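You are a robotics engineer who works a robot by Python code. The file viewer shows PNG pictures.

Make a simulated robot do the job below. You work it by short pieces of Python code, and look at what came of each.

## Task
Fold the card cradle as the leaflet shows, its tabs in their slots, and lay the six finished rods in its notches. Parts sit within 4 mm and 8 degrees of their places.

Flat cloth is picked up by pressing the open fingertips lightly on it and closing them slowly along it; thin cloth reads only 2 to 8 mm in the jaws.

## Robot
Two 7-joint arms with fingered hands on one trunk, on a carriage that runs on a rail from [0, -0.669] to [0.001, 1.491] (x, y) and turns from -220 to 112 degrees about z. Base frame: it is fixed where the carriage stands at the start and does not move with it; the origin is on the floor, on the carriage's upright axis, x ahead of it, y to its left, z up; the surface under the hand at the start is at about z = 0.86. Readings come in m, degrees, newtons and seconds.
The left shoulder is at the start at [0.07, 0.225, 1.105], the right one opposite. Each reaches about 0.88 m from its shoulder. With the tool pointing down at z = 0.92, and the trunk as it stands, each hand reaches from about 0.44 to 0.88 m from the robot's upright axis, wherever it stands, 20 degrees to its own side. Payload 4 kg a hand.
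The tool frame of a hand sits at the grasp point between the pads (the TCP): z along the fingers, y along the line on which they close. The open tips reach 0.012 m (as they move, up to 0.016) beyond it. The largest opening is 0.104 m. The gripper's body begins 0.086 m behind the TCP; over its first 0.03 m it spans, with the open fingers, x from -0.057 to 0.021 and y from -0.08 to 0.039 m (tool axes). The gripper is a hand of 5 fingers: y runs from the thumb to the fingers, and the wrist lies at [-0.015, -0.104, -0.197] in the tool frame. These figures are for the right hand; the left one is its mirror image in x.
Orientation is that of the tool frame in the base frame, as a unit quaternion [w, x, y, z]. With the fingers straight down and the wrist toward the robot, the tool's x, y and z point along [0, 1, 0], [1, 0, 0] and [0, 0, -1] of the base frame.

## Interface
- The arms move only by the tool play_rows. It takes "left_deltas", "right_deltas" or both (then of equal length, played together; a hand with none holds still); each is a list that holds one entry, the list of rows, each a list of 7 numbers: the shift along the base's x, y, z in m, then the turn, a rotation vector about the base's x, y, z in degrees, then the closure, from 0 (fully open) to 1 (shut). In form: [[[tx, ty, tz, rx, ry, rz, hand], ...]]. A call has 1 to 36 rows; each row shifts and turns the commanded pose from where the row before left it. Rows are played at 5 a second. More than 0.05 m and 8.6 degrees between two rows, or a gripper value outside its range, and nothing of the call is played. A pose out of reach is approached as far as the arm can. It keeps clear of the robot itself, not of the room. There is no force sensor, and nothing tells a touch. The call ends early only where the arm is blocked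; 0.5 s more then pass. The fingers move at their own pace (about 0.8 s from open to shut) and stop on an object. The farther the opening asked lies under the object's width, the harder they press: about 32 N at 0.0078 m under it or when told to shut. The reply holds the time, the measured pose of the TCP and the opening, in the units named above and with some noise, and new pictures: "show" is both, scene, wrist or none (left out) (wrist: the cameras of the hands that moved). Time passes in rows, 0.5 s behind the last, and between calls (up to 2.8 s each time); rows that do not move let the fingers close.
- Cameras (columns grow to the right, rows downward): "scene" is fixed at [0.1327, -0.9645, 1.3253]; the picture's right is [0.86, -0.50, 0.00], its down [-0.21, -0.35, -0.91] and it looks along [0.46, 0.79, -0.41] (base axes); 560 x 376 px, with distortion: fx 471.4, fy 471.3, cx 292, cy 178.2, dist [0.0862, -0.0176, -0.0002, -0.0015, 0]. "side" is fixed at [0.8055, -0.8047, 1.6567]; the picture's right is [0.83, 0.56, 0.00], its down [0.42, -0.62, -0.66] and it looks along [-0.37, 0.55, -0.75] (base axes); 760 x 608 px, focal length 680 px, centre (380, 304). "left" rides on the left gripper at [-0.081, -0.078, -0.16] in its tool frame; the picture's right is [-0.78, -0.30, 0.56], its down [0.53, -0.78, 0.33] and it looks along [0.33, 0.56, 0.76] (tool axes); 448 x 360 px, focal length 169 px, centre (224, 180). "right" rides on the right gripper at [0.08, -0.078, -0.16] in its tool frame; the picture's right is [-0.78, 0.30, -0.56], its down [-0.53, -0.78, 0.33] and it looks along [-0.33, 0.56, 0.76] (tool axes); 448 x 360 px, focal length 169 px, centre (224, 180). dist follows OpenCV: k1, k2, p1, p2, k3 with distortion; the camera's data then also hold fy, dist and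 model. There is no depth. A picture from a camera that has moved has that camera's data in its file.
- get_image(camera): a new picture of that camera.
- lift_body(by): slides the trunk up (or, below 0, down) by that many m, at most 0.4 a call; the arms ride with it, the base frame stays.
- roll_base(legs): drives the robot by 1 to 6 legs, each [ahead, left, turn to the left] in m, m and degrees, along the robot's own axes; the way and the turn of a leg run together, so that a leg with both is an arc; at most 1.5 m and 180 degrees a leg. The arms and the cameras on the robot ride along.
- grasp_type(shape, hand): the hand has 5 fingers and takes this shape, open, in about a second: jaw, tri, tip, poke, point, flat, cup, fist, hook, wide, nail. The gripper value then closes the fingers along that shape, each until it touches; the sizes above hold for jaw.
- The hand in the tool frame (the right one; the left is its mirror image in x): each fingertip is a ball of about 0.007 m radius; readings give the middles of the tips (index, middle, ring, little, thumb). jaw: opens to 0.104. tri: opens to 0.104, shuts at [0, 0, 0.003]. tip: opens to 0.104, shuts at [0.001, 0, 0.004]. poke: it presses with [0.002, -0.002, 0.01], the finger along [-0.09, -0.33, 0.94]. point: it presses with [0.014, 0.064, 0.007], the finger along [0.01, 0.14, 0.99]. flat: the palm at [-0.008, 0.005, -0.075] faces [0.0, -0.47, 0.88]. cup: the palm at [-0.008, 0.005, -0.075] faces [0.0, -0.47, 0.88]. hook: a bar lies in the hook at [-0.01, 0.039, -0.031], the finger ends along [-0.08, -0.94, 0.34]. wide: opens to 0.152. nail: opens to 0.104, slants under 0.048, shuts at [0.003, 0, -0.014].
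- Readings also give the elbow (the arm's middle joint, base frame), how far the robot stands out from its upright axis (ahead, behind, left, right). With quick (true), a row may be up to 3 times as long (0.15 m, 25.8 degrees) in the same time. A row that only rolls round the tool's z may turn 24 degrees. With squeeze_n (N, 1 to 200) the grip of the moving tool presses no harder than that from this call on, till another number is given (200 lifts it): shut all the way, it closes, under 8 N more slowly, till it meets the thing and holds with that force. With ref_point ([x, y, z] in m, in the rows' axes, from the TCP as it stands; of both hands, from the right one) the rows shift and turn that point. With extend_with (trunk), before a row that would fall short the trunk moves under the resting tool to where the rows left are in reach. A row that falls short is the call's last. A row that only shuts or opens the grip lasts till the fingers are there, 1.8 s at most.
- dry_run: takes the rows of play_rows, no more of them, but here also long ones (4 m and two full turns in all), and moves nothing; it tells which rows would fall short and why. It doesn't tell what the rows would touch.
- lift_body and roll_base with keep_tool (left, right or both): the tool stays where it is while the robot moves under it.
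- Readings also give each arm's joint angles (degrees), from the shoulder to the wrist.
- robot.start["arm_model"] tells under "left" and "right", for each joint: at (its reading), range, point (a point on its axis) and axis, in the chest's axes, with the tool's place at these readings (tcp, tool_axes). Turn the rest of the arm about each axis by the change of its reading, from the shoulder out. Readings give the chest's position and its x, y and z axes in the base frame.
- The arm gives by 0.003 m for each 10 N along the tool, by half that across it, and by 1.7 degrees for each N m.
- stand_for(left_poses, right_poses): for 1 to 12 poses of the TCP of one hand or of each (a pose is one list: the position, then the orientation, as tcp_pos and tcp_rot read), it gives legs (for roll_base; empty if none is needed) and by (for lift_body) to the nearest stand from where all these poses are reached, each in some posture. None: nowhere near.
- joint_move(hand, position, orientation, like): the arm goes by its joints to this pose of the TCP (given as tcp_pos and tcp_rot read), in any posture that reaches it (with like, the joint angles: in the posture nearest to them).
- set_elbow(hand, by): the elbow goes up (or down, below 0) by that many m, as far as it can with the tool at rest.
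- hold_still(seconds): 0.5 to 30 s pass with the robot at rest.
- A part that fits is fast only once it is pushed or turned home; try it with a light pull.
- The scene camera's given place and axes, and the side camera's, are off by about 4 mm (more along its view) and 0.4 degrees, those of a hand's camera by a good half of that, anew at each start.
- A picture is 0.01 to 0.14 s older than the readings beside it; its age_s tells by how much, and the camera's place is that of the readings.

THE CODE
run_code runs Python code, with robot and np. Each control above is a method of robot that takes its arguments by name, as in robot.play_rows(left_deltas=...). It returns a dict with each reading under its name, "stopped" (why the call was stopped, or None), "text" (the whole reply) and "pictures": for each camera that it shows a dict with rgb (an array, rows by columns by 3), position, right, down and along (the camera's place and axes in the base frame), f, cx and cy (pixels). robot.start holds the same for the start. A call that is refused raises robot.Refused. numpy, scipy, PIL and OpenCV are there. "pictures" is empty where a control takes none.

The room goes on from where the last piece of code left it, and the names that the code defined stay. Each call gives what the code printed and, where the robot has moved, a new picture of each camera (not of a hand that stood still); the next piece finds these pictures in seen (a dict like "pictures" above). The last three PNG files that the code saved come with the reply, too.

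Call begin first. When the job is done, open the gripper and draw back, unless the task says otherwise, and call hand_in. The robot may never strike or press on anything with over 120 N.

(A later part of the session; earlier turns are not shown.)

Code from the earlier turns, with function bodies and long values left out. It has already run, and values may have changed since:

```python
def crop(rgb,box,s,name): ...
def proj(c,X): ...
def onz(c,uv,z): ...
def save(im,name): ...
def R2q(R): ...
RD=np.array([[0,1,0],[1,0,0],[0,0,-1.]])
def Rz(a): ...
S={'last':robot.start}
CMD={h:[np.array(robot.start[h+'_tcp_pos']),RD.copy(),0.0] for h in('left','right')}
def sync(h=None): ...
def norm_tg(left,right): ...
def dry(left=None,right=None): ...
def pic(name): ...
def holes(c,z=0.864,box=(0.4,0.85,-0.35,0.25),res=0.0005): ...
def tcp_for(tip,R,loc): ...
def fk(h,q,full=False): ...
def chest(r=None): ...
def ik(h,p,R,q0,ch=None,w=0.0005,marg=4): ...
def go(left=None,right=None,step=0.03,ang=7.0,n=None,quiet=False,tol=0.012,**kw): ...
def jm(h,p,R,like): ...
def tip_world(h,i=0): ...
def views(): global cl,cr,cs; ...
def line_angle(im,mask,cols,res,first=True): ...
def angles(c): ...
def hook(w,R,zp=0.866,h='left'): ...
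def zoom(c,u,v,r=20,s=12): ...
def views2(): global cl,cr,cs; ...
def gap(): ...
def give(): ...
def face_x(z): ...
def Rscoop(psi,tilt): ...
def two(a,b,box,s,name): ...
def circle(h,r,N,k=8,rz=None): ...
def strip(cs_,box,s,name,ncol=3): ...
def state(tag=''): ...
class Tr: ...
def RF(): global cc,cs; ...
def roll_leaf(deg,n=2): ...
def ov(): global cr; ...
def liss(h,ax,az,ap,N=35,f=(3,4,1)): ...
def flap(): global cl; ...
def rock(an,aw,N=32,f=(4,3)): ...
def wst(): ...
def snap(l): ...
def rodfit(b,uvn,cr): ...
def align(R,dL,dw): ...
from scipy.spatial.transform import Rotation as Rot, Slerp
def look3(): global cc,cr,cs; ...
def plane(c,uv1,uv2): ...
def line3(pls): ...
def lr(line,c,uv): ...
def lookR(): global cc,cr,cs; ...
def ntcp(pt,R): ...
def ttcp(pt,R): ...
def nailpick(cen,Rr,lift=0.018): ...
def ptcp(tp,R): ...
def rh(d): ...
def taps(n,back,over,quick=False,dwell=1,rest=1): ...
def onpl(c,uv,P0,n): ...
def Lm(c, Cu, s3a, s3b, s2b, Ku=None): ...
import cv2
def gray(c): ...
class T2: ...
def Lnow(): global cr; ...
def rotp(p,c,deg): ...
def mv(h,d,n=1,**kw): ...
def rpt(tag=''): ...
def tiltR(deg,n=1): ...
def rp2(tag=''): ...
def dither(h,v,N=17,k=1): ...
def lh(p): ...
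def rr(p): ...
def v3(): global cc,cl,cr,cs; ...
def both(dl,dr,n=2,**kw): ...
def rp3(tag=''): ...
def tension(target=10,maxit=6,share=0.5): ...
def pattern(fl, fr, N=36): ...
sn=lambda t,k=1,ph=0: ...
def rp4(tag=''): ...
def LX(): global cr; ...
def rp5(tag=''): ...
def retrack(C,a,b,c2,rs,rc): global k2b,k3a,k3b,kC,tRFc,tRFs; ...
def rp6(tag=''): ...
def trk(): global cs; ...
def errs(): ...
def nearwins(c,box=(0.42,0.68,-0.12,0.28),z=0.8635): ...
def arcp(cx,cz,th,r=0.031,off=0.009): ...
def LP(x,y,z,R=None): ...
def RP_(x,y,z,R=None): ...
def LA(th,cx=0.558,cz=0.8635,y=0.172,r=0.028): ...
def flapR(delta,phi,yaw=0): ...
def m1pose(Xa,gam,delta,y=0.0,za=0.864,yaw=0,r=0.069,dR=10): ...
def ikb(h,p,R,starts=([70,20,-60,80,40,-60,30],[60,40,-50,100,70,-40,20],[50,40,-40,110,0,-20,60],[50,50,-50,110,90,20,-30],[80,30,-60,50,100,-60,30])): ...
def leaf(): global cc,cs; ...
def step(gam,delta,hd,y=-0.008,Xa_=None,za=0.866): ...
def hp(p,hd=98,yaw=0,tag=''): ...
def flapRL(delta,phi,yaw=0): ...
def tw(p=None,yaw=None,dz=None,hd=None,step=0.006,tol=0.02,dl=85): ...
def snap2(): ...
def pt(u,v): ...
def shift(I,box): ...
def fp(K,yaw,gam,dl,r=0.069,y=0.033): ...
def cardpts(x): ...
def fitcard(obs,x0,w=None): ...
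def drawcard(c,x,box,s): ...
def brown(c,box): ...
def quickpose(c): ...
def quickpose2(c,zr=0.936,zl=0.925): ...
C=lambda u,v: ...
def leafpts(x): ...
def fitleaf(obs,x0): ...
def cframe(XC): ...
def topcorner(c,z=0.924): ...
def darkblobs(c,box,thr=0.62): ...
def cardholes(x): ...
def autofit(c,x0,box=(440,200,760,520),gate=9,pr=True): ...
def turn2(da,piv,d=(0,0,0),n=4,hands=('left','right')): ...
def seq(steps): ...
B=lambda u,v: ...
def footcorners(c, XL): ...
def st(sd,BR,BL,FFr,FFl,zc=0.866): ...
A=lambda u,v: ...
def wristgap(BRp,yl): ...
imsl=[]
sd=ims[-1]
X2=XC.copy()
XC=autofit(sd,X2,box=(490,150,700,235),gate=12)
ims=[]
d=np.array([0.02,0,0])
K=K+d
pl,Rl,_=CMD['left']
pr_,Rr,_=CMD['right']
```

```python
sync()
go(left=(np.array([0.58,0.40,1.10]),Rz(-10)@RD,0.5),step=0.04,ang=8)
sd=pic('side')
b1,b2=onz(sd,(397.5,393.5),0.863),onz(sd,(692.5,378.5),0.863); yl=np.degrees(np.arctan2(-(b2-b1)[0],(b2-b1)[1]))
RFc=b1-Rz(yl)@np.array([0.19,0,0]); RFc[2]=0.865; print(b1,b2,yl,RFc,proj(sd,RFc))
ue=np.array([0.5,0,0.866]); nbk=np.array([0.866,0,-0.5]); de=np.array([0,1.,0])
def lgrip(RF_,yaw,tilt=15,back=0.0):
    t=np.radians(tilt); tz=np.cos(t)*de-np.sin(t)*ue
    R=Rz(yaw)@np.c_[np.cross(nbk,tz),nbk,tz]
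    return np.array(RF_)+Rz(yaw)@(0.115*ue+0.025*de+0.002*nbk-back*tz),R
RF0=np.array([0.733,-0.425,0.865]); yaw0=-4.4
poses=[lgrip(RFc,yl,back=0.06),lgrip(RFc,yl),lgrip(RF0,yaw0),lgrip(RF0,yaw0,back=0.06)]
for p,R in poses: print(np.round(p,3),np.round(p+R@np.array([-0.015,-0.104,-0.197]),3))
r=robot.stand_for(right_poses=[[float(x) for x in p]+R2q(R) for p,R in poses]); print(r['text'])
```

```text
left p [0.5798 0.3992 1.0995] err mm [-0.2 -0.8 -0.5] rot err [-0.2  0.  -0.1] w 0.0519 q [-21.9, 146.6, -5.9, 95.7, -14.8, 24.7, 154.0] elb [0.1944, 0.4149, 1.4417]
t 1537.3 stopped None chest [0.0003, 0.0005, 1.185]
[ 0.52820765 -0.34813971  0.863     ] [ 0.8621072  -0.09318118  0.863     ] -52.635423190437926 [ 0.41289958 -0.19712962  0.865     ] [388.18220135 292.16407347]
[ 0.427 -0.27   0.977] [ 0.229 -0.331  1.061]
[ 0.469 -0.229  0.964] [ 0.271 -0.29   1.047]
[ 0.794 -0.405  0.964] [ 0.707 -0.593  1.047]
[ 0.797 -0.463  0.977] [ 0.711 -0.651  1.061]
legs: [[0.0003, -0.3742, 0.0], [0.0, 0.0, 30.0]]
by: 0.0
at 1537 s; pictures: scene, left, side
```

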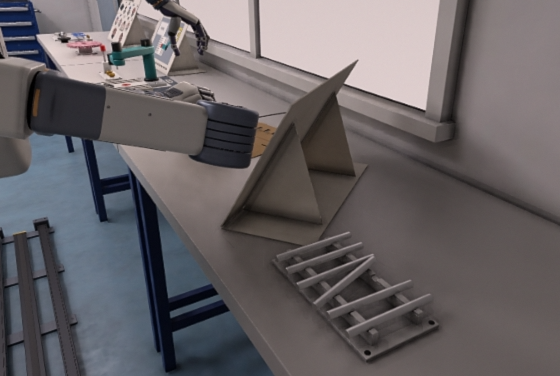

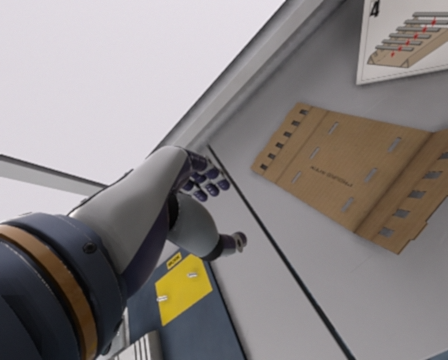

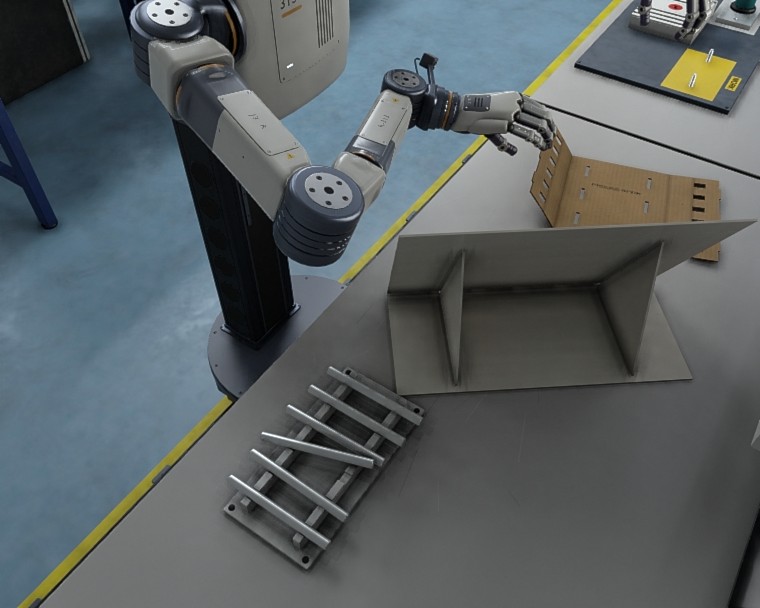

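```python
p=np.array([0.58,0.38,1.15]); o=ikb('left',p,RD); print(o)
jm('left',p,RD,o[0])
r=robot.lift_body(by=0.12); S['last']=r; sync(); print(r['chest position'],r['right_elbow'])
def chs(y,hd,z): return (np.array([0,y,z]),Rz(hd))
for stn in [(0,0,1.305),(0,-15,1.305),(-0.1,0,1.305)]:
    print(stn)
    for p,R in poses[:2]:
        best=sorted([ik('right',p,R,q0,ch=chs(*stn)) for q0 in([20,50,-40,130,0,-20,60],[-20,30,-10,130,60,-20,0],[30,70,-70,130,60,20,30],[0,40,-20,130,90,20,-30])],key=lambda o:round(o[1]+o[2],1))[:2]
        print('  ',best)
```

```text
(array([ 78.2,  61.9, -44.7,  96.9,  69.3, -92.5,  25.9]), np.float64(0.0), np.float64(0.0), array([0.243, 0.518, 1.164]))
left p [0.5806 0.381  1.1492] err mm [ 0.6  1.  -0.8] rot err [-0.1 -0.1  0.2] w 0.0519 q [78.2, 61.9, -44.9, 96.8, 69.2, -92.3, 26.0] elb [0.2439, 0.5162, 1.1628]
t 1542.0 stopped None chest [0.0006, 0.0009, 1.1853]
[0.0011, -0.0007, 1.3032] [0.3891, -0.3144, 1.2168]
(0, 0, 1.305)
   [(array([-34.3,  23.1,  11.3, 131.1,  28.2, -36.3, 104.5]), np.float64(0.0), np.float64(0.0), array([-0.089, -0.362,  1.037])), (array([-25.5,  -3.7,  24.9, 131.1,  41.6, -54. ,  70. ]), np.float64(0.0), np.float64(0.0), array([-0.06 , -0.211,  0.99 ]))]
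   [(array([-24.2,  18.1,   2.8, 126.6,  18.3, -40.2, 107.2]), np.float64(0.0), np.float64(0.0), array([-0.044, -0.332,  1.002])), (array([-18.1, -11.9,  20.5, 126.6,  31.7, -54.6,  67.1]), np.float64(0.0), np.float64(0.0), array([-0.016, -0.162,  0.982]))]
(0, -15, 1.305)
   [(array([-14. ,  28.9, -10.9, 124.8,  23.8, -41.1, 109.1]), np.float64(0.0), np.float64(0.0), array([-0.084, -0.377,  1.01 ])), (array([-14.4,  -4.8,   9.8, 124.7,  33.9, -59.3,  68.2]), np.float64(0.0), np.float64(0.0), array([-0.047, -0.194,  0.972]))]
   [(array([ -7.4,  19.6, -16.6, 118.8,  16.5, -43.7, 108.1]), np.float64(0.0), np.float64(0.0), array([-0.04 , -0.335,  0.983])), (array([-10.3, -14.5,   6.8, 118.8,  25.6, -57.5,  64. ]), np.float64(0.0), np.float64(0.0), array([-0.007, -0.146,  0.977]))]
(-0.1, 0, 1.305)
   [(array([-30.6,   8.1,  -2.7, 134.8,   7.2, -42.3, 106. ]), np.float64(0.0), np.float64(0.0), array([-0.084, -0.372,  1.005])), (array([-28.6, -19. ,  11.2, 134.8,  24.2, -50.5,  67.5]), np.float64(0.0), np.float64(0.0), array([-0.067, -0.218,  1.012]))]
   [(array([-22.2,   2.2,  -8.4, 127.5,  -0.4, -43.9, 106.6]), np.float64(0.0), np.float64(0.0), array([-0.04 , -0.335,  0.983])), (array([-23.1, -19. ,   3.6, 127.5,  12.6, -46.4,  75. ]), np.float64(0.0), np.float64(0.0), array([-0.038, -0.216,  1.001]))]
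at 1544 s; pictures: scene, right, left, side
```

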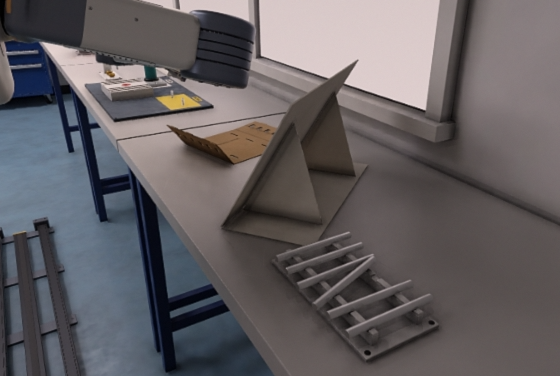

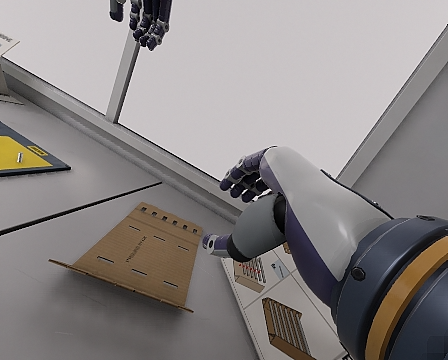

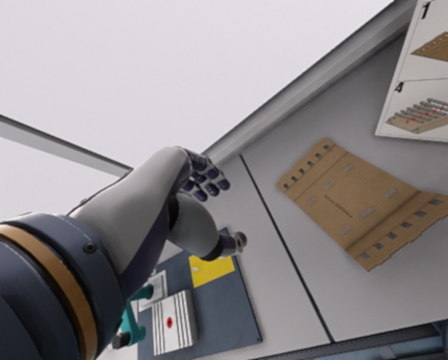

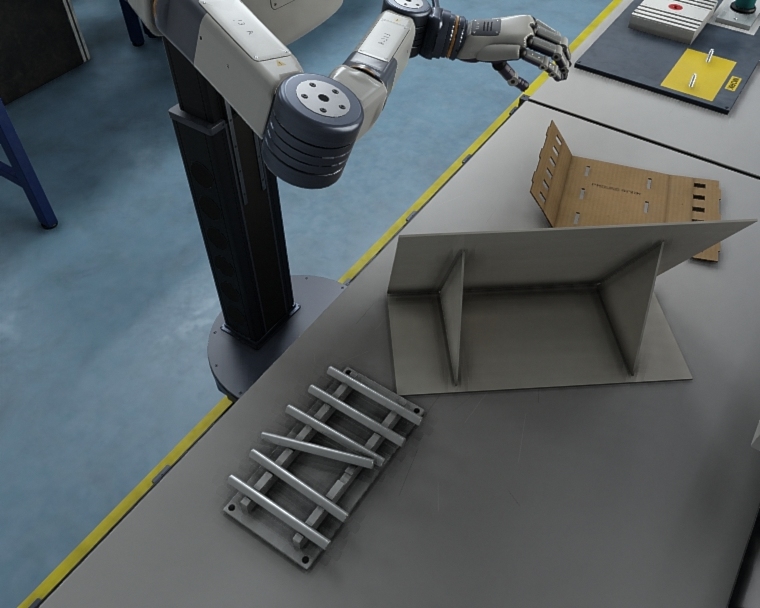

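```python
ps,Rg=lgrip(RFc,yl,back=0.06)
p0,R0,_=CMD['right']
Rm=Slerp([0,1],Rot.from_matrix([R0,Rg]))(0.5).as_matrix()
wps=[(np.array([0.48,-0.05,1.08]),Rm,0.45),(np.array([0.43,-0.20,1.02]),Rg,0.45),(ps+np.array([-0.01,0,0.01]),Rg,0.45)]
r=dry(right=wps)
if 'every row' in r['text']:
    for w_ in wps: go(right=w_,step=0.03,ang=7)
```

```text
every row is in reach
right fingertips at the last pose, as now bent (base frame): [[0.44, -0.292, 0.976], [0.431, -0.288, 0.961], [0.422, -0.287, 0.948], [0.406, -0.293, 0.937], [0.401, -0.245, 1.004]]
right p [ 0.4794 -0.0495  1.0803] err mm [-0.6  0.5  0.3] rot err [-0.1 -0.   0.1] w 0.0573 q [52.9, 46.3, -89.6, 136.6, -20.3, -76.5, 144.5] elb [0.2683, -0.4582, 1.1558]
t 1546.3 stopped None chest [0.0003, 0.0003, 1.3058]
right p [ 0.4288 -0.2002  1.0213] err mm [-1.2 -0.2  1.3] rot err [-0.4  0.1  0.2] w 0.0571 q [-16.8, 59.0, -26.6, 140.9, -15.6, -51.3, 172.3] elb [0.0341, -0.5152, 1.1261]
t 1548.4 stopped None chest [0.0006, -0.001, 1.3041]
right p [ 0.4178 -0.2713  0.9878] err mm [ 0.4 -0.9  0.8] rot err [-0.4 -0.1  0.2] w 0.0571 q [-40.5, 56.4, -1.7, 133.8, -13.1, -31.5, 168.6] elb [-0.038, -0.5071, 1.1476]
t 1549.5 stopped None chest [0.0004, -0.0011, 1.304]
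at 1550 s; pictures: scene, right, side
```

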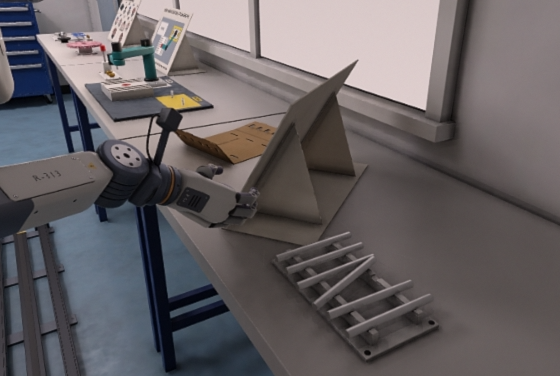

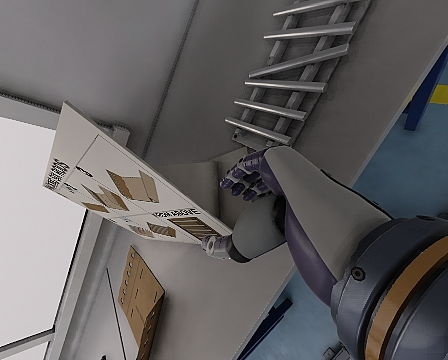

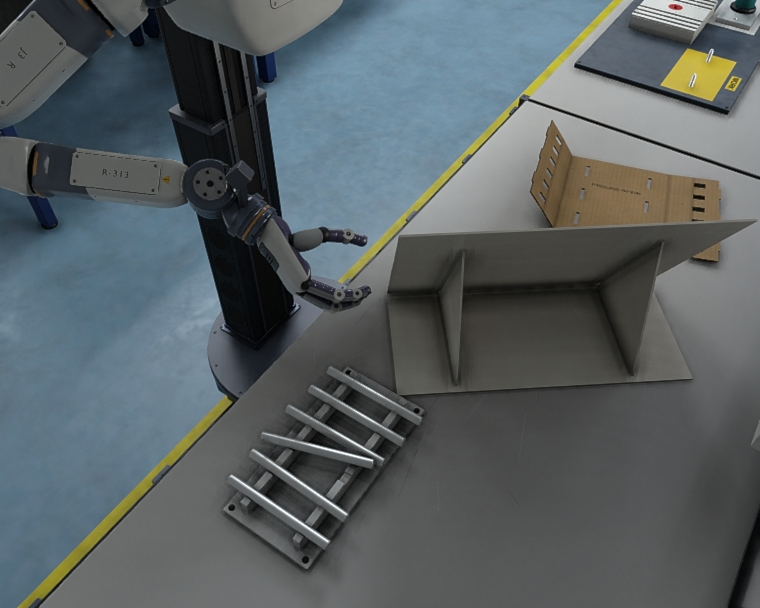

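```python
r=robot.set_elbow(hand='right',by=-0.10); S['last']=r; print(r['right_joint angles'],r['right_elbow'])
def lg2(RF_,yaw,back=0.0):
    p,R=lgrip(RF_,yaw,back=back); return p+Rz(yaw)@(0.015*ue),R
p,R=lg2(RFc,yl)
go(right=(p,R,0.45),n=5); go(right=(p,R,0.85),n=3,quiet=True); go(right=(p,R,1.0),n=1,squeeze_n=200)
print(S['last']['right_fingertips'])
RF1=RFc+np.array([0.06,0.012,0]); p,R=lg2(RF1,yl); go(right=(p,R,1.0),n=7)
```

```text
[-37.1, 26.6, 11.3, 133.8, 25.6, -35.4, 110.0] [-0.0961, -0.3782, 1.0536]
right p [ 0.4726 -0.2346  0.9773] err mm [-0.7  0.4  0.7] rot err [-0.5  0.   0.3] w 0.0571 q [-23.1, 20.6, 2.9, 128.0, 18.4, -42.2, 109.5] elb [-0.0373, -0.3471, 1.0035]
t 1552.4 stopped None chest [-0.0007, -0.0005, 1.3051]
right p [ 0.4735 -0.2337  0.9774] err mm [0.2 1.3 0.8] rot err [-0.7 -0.2  0.3] w 0.0 q [-23.1, 20.6, 2.9, 128.0, 18.4, -42.1, 109.4] elb [-0.0381, -0.3485, 1.0046]
t 1556.5 stopped None chest [0.001, 0.0003, 1.3054]
[[0.0073, 0.0046, 0.0029], [-0.0107, 0.0047, 0.0031], [-0.0279, 0.0048, 0.0004], [-0.0426, 0.0044, -0.0109], [-0.0005, -0.0071, 0.0028]]
right p [ 0.5331 -0.2227  0.9777] err mm [-0.2  0.3  1.1] rot err [-0.7 -0.4  0.3] w 0.0 q [-11.1, 18.2, -0.9, 120.1, 16.8, -45.6, 108.5] elb [0.0264, -0.3309, 0.985]
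t 1558.4 stopped None chest [0.0011, 0.0002, 1.3055]
at 1558 s; pictures: scene, right, side
```

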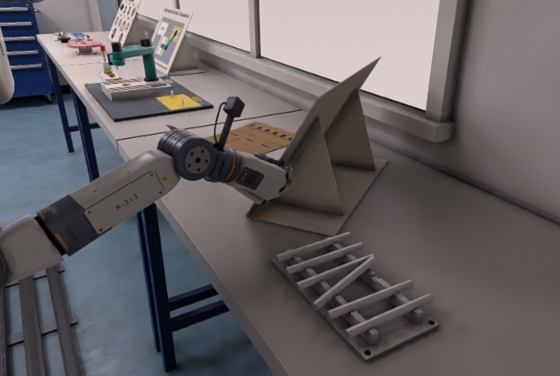

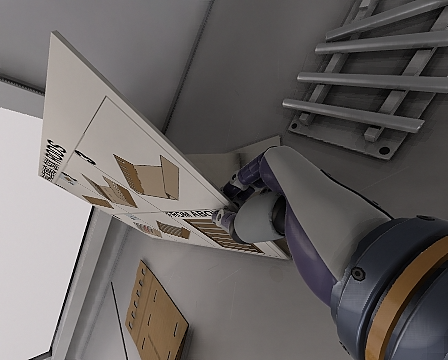

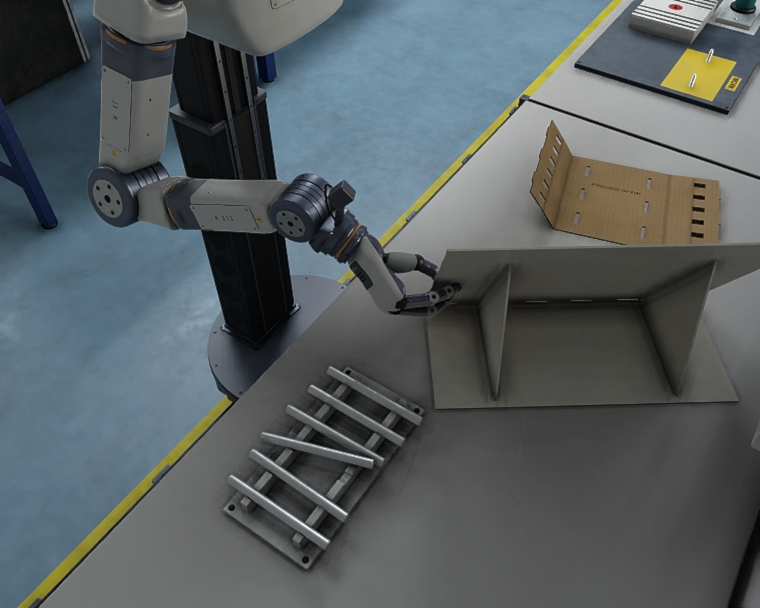

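```python
def lpath(a,b,n):
    return [lg2(a[0]+(b[0]-a[0])*s,a[1]+(b[1]-a[1])*s)+(1.0,) for s in np.linspace(0,1,n+1)[1:]]
mid=(np.array([0.592,-0.305,0.865]),-27.0)
go(right=lpath((RF1,yl),mid,12))
r=robot.roll_base(legs=[[0,-0.28,0]],keep_tool='right'); S['last']=r; print(r['stopped'],r['robot x, y, heading'],r['right_elbow'],errs())
sync('left')
r=robot.lift_body(by=-0.12,keep_tool='right'); S['last']=r; print(r['stopped'],r['chest position'],r['right_elbow'],errs()); sync('left')
fin=(RF0,yaw0+2)
r=dry(right=lpath(mid,fin,6))
```

```text
right p [ 0.6629 -0.3136  0.9762] err mm [ 0.1 -0.6 -0.4] rot err [-0.2 -0.2  0.2] w 0.0 q [22.9, 39.7, -14.0, 73.5, 86.8, -45.0, 53.2] elb [0.1917, -0.4387, 1.0699]
t 1561.2 stopped None chest [0.001, 0.0001, 1.3055]
None [-0.0015, -0.2804, -0.2] [0.2221, -0.587, 1.0108] [array([  -0.8, -279.3,    1.5]), array([-0.7,  0.3,  1.1])]
None [-0.0002, -0.2807, 1.187] [0.2608, -0.5916, 0.9168] [array([   0.7,    0.3, -120.4]), array([-1.4,  0.7,  1.4])]
right hand would fall short: row 6 (row 6: the arm is stretched; short by 0.006 m and 1.0 degrees; the last pose is in reach with the trunk moved by -0.05 m; with extend_with the robot looks for a place from which the rows are in reach)
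right fingertips at the last pose, as now bent (base frame): [[0.807, -0.397, 0.979], [0.8, -0.402, 0.966], [0.79, -0.409, 0.952], [0.783, -0.425, 0.943], [0.794, -0.399, 0.98]]
at 1570 s; pictures: scene, right, left, side
```

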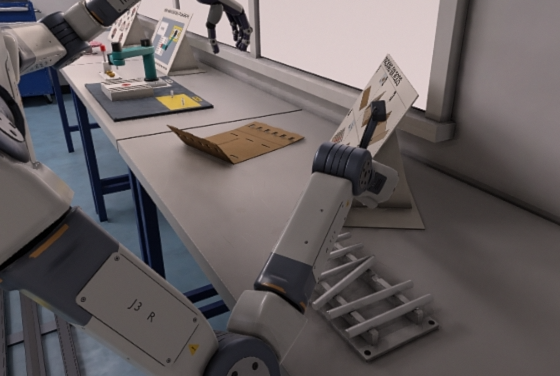

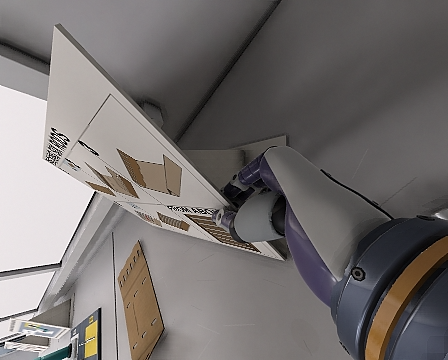

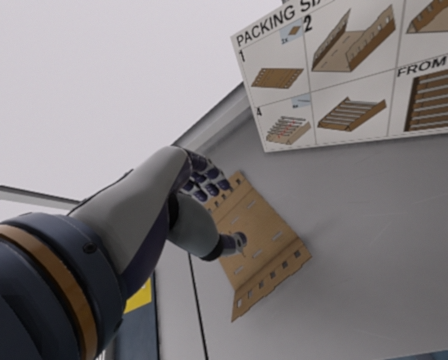

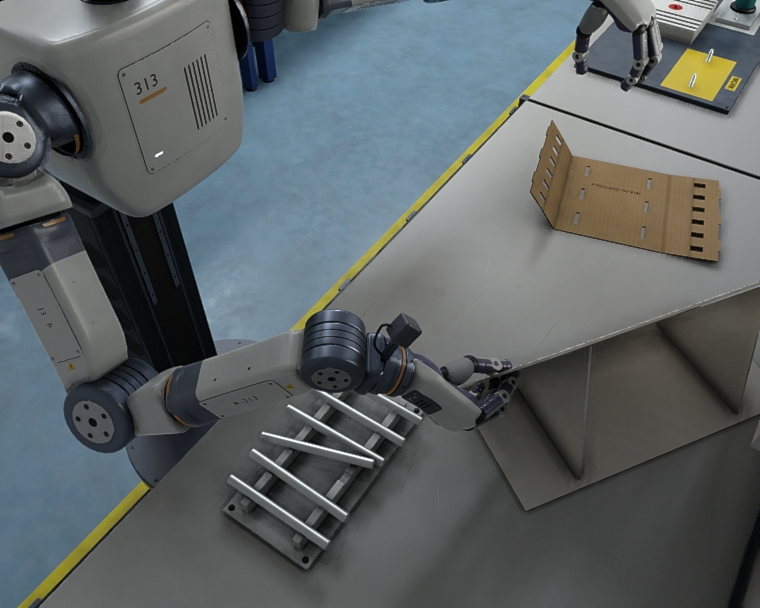

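```python
r=robot.set_elbow(hand='right',by=0.10); S['last']=r; print(r['right_elbow'])
r=robot.roll_base(legs=[[0,0,12]],keep_tool='right'); S['last']=r; print(r['stopped'],r['robot x, y, heading'],r['right_elbow'],errs()); sync('left')
r=dry(right=lpath(mid,fin,6))
if 'every row' in r['text']:
    go(right=lpath(mid,fin,14))
```

```text
[0.3017, -0.6942, 1.0156]
None [-0.0041, -0.2788, 11.8] [0.3232, -0.7139, 1.0364] [array([-92.9, 111.3,  -0.9]), array([-1.1, -0.4,  1.6])]
every row is in reach
right fingertips at the last pose, as now bent (base frame): [[0.806, -0.398, 0.979], [0.798, -0.403, 0.965], [0.791, -0.41, 0.953], [0.782, -0.426, 0.943], [0.794, -0.4, 0.98]]
right p [ 0.7991 -0.4026  0.9782] err mm [-1.6  0.2  1.6] rot err [ 0.2 -1.3  0.5] w 0.0 q [63.1, 38.8, -50.3, 43.9, 115.6, -54.5, 37.7] elb [0.4, -0.633, 1.073]
t 1576.8 stopped None chest [-0.0002, -0.2803, 1.1871]
at 1577 s; pictures: scene, right, left, side
```

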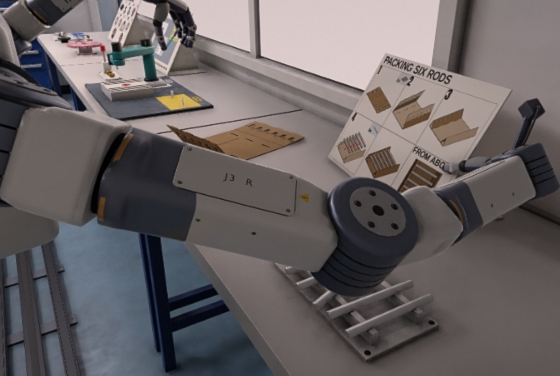

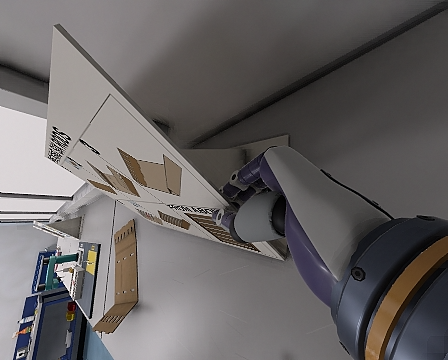

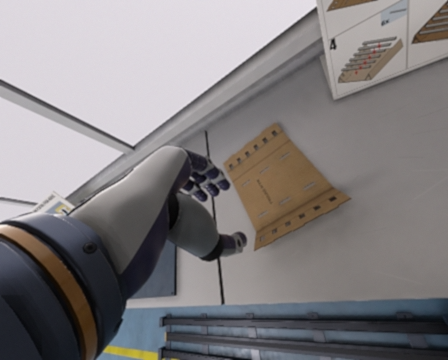

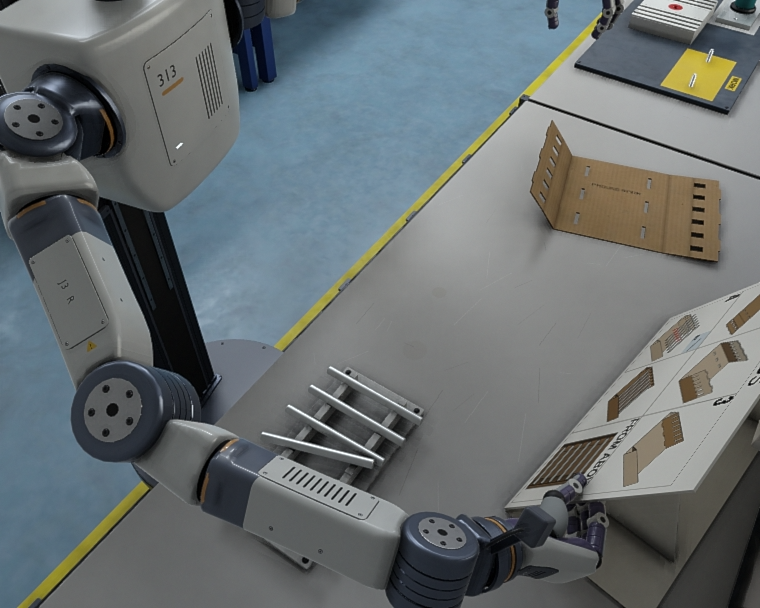

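```python
s0=robot.start['pictures']; print(list(s0))
def overlay(c0,c1,box,s,name):
    g0=cv2.cvtColor(c0['rgb'],cv2.COLOR_RGB2GRAY); g1=cv2.cvtColor(c1['rgb'],cv2.COLOR_RGB2GRAY); crop(np.dstack([g0,g1,g1]),box,s,name)
if 'side' in s0:
    overlay(s0['side'],seen['side'],(400,180,760,608),2.5,'a.png'); crop(s0['side']['rgb'],(400,180,760,608),2.5,'c.png')
overlay(s0['scene'],seen['scene'],(220,30,560,270),3.5,'b.png')
```

```text
['scene', 'right', 'left', 'side']
at 1577 s; pictures: a.png, c.png, b.png
```

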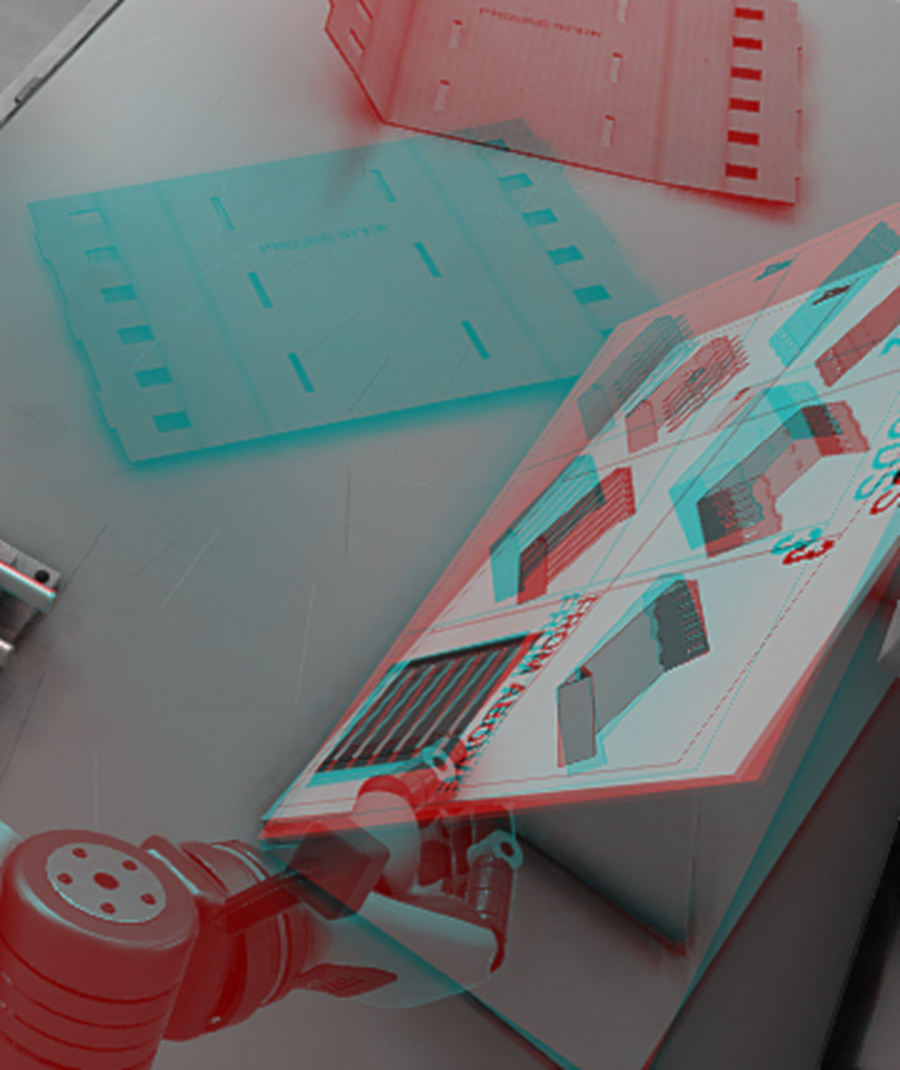

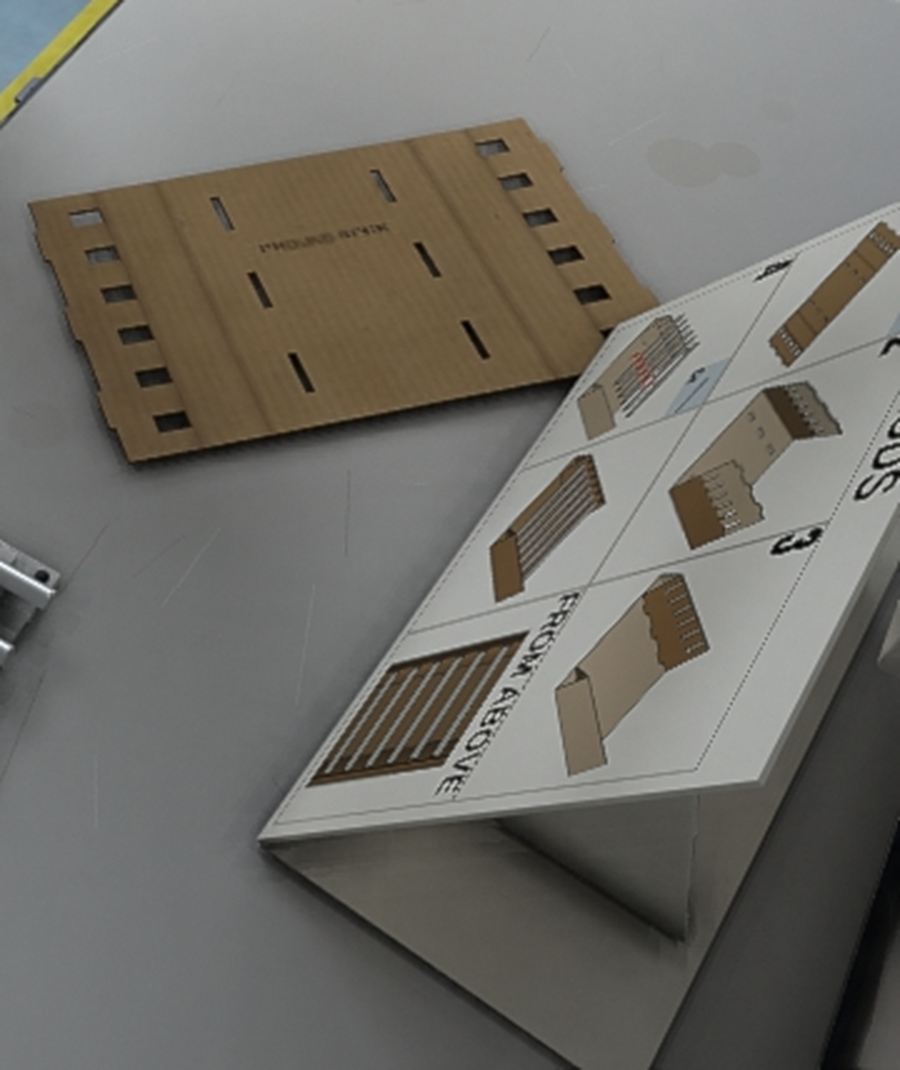

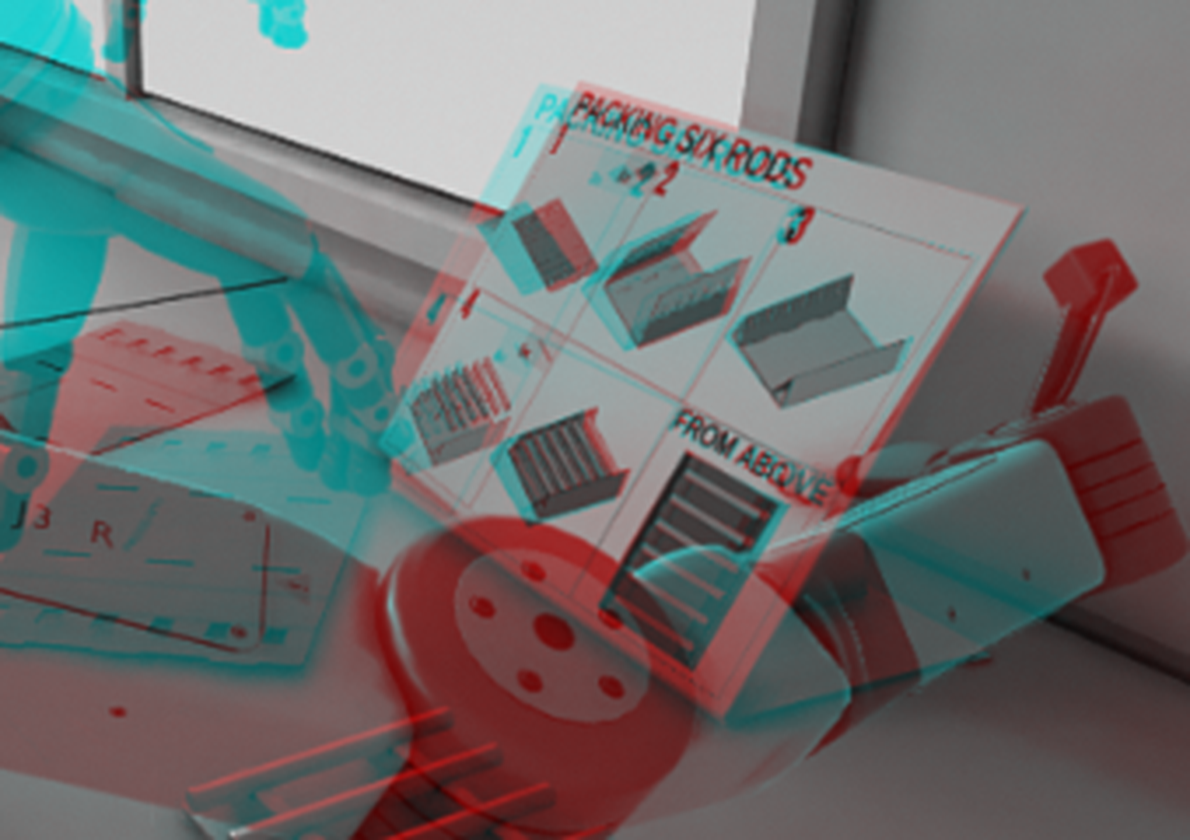

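```python
fin2=(RF0+np.array([0.002,-0.006,0]),yaw0+6)
go(right=lpath(fin,fin2,4))
p,R,_=CMD['right']
go(right=(p,R,0.85),n=2,quiet=True); go(right=(p,R,0.5),n=4,quiet=True)
go(right=(p-0.065*R[:,2],R,0.5),n=5)
go(right=(p-0.065*R[:,2]+np.array([-0.12,0,0.10]),R,0.5),n=5)
c=pic('side'); c2=pic('scene')
overlay(s0['side'],c,(400,180,760,608),2.5,'a.png'); overlay(s0['scene'],c2,(220,30,560,270),3.5,'b.png')
```

```text
right p [ 0.8    -0.404   0.9773] err mm [-1.   0.1  0.7] rot err [ 0.1 -1.   0.3] w 0.0 q [66.1, 35.2, -49.5, 34.7, 116.6, -61.2, 31.0] elb [0.4131, -0.6121, 1.0822]
t 1578.0 stopped None chest [-0.0003, -0.2804, 1.1871]
right p [ 0.8085 -0.4668  0.9913] err mm [-2.7 -0.1  0.2] rot err [ 0.3 -0.9  0.5] w 0.0503 q [76.1, 30.5, -48.5, 9.1, 116.9, -73.7, 17.8] elb [0.4362, -0.5812, 1.1271]
t 1582.9 stopped None chest [0.0001, -0.2822, 1.1821]
right p [ 0.6887 -0.4668  1.0924] err mm [-2.5 -0.1  1.3] rot err [ 0.3 -0.9  0.5] w 0.0503 q [59.9, 64.0, -46.9, 78.0, 119.7, -58.6, 54.1] elb [0.3204, -0.7484, 1.1123]
t 1584.8 stopped None chest [0.0003, -0.2791, 1.1829]
at 1585 s; pictures: scene, right, side, a.png, b.png
```

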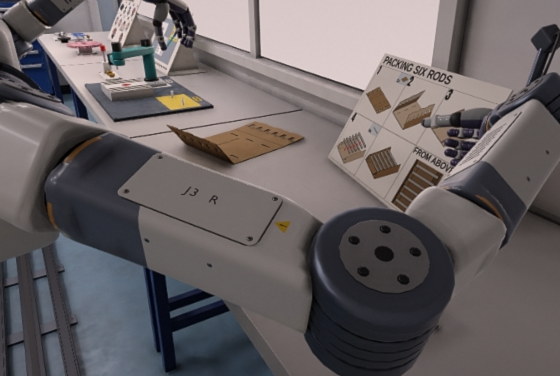

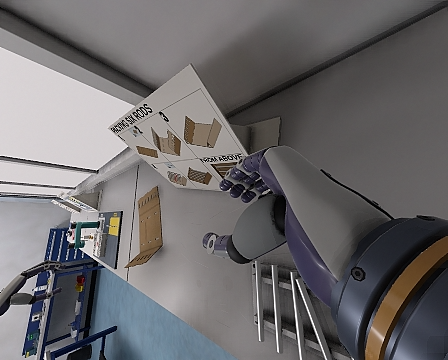

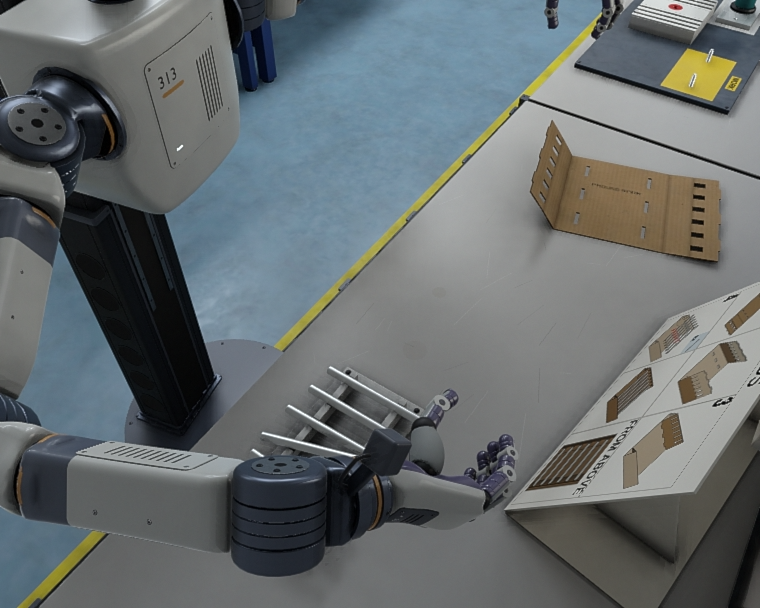

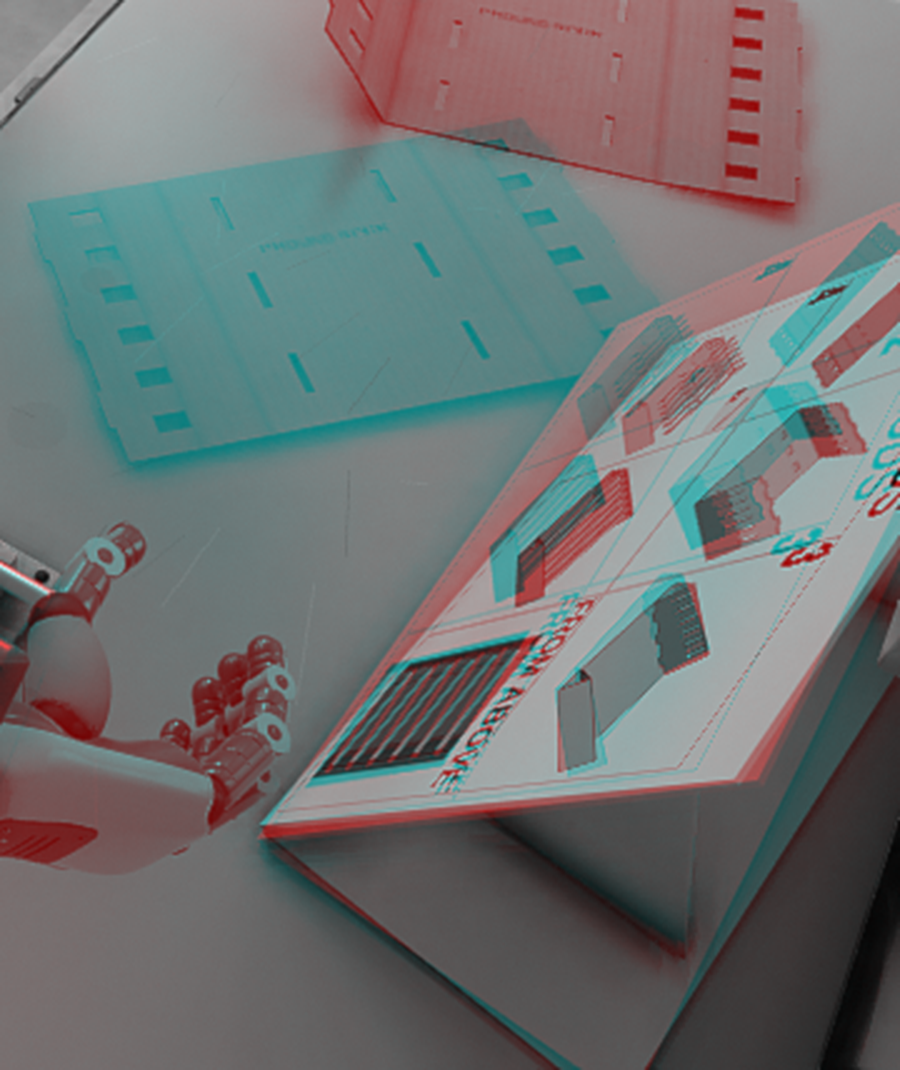

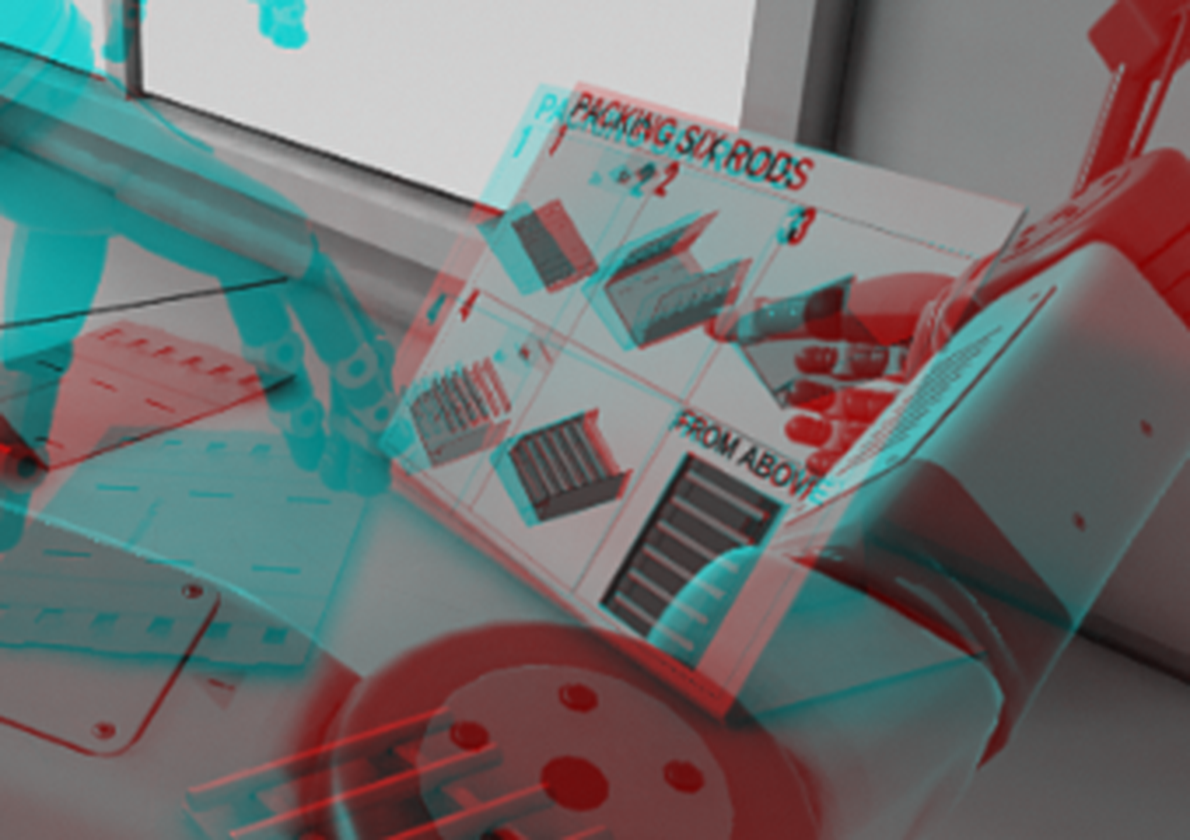

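```python
go(right=(np.array([0.62,-0.42,1.12]),flapR(70,30,13)[0],0.4),step=0.04,ang=8)
r=robot.roll_base(legs=[[0,0,-11.8],[0,0.30,0]]); S['last']=r; sync(); print(r['stopped'],r['robot x, y, heading'],CMD['left'][0],CMD['right'][0])
c=pic('side'); X2=XC.copy(); X2[:3]=[0.738,0.135,0.8625]; X2[3]=13; X2[4]=0; X2[5]=0; X2[8]=1
XC=autofit(c,X2,box=(520,110,740,280),gate=12)
save(drawcard(c,XC,(500,100,740,280),4.5),'a.png'); save(drawcard(pic('scene'),XC,(150,100,320,180),7),'b.png')
```

```text
right p [ 0.6185 -0.4194  1.122 ] err mm [-1.5  0.6  2. ] rot err [-0.5 -0.6  0.7] w 0.0618 q [64.2, 74.6, -49.7, 114.4, 77.7, -43.9, 44.1] elb [0.2793, -0.7819, 1.1476]
t 1587.1 stopped None chest [0.0001, -0.2793, 1.1824]
None [-0.0013, 0.0148, 0.1] [0.5793 0.398  1.1508] [ 0.5781 -0.2456  1.12  ]
card [0.7414 0.1339 0.8633] [15.  -0.1  0.5 53.3 -3.5  6.   0.3] 18 rms 0.3
at 1590 s; pictures: scene, right, left, side, a.png, b.png
```

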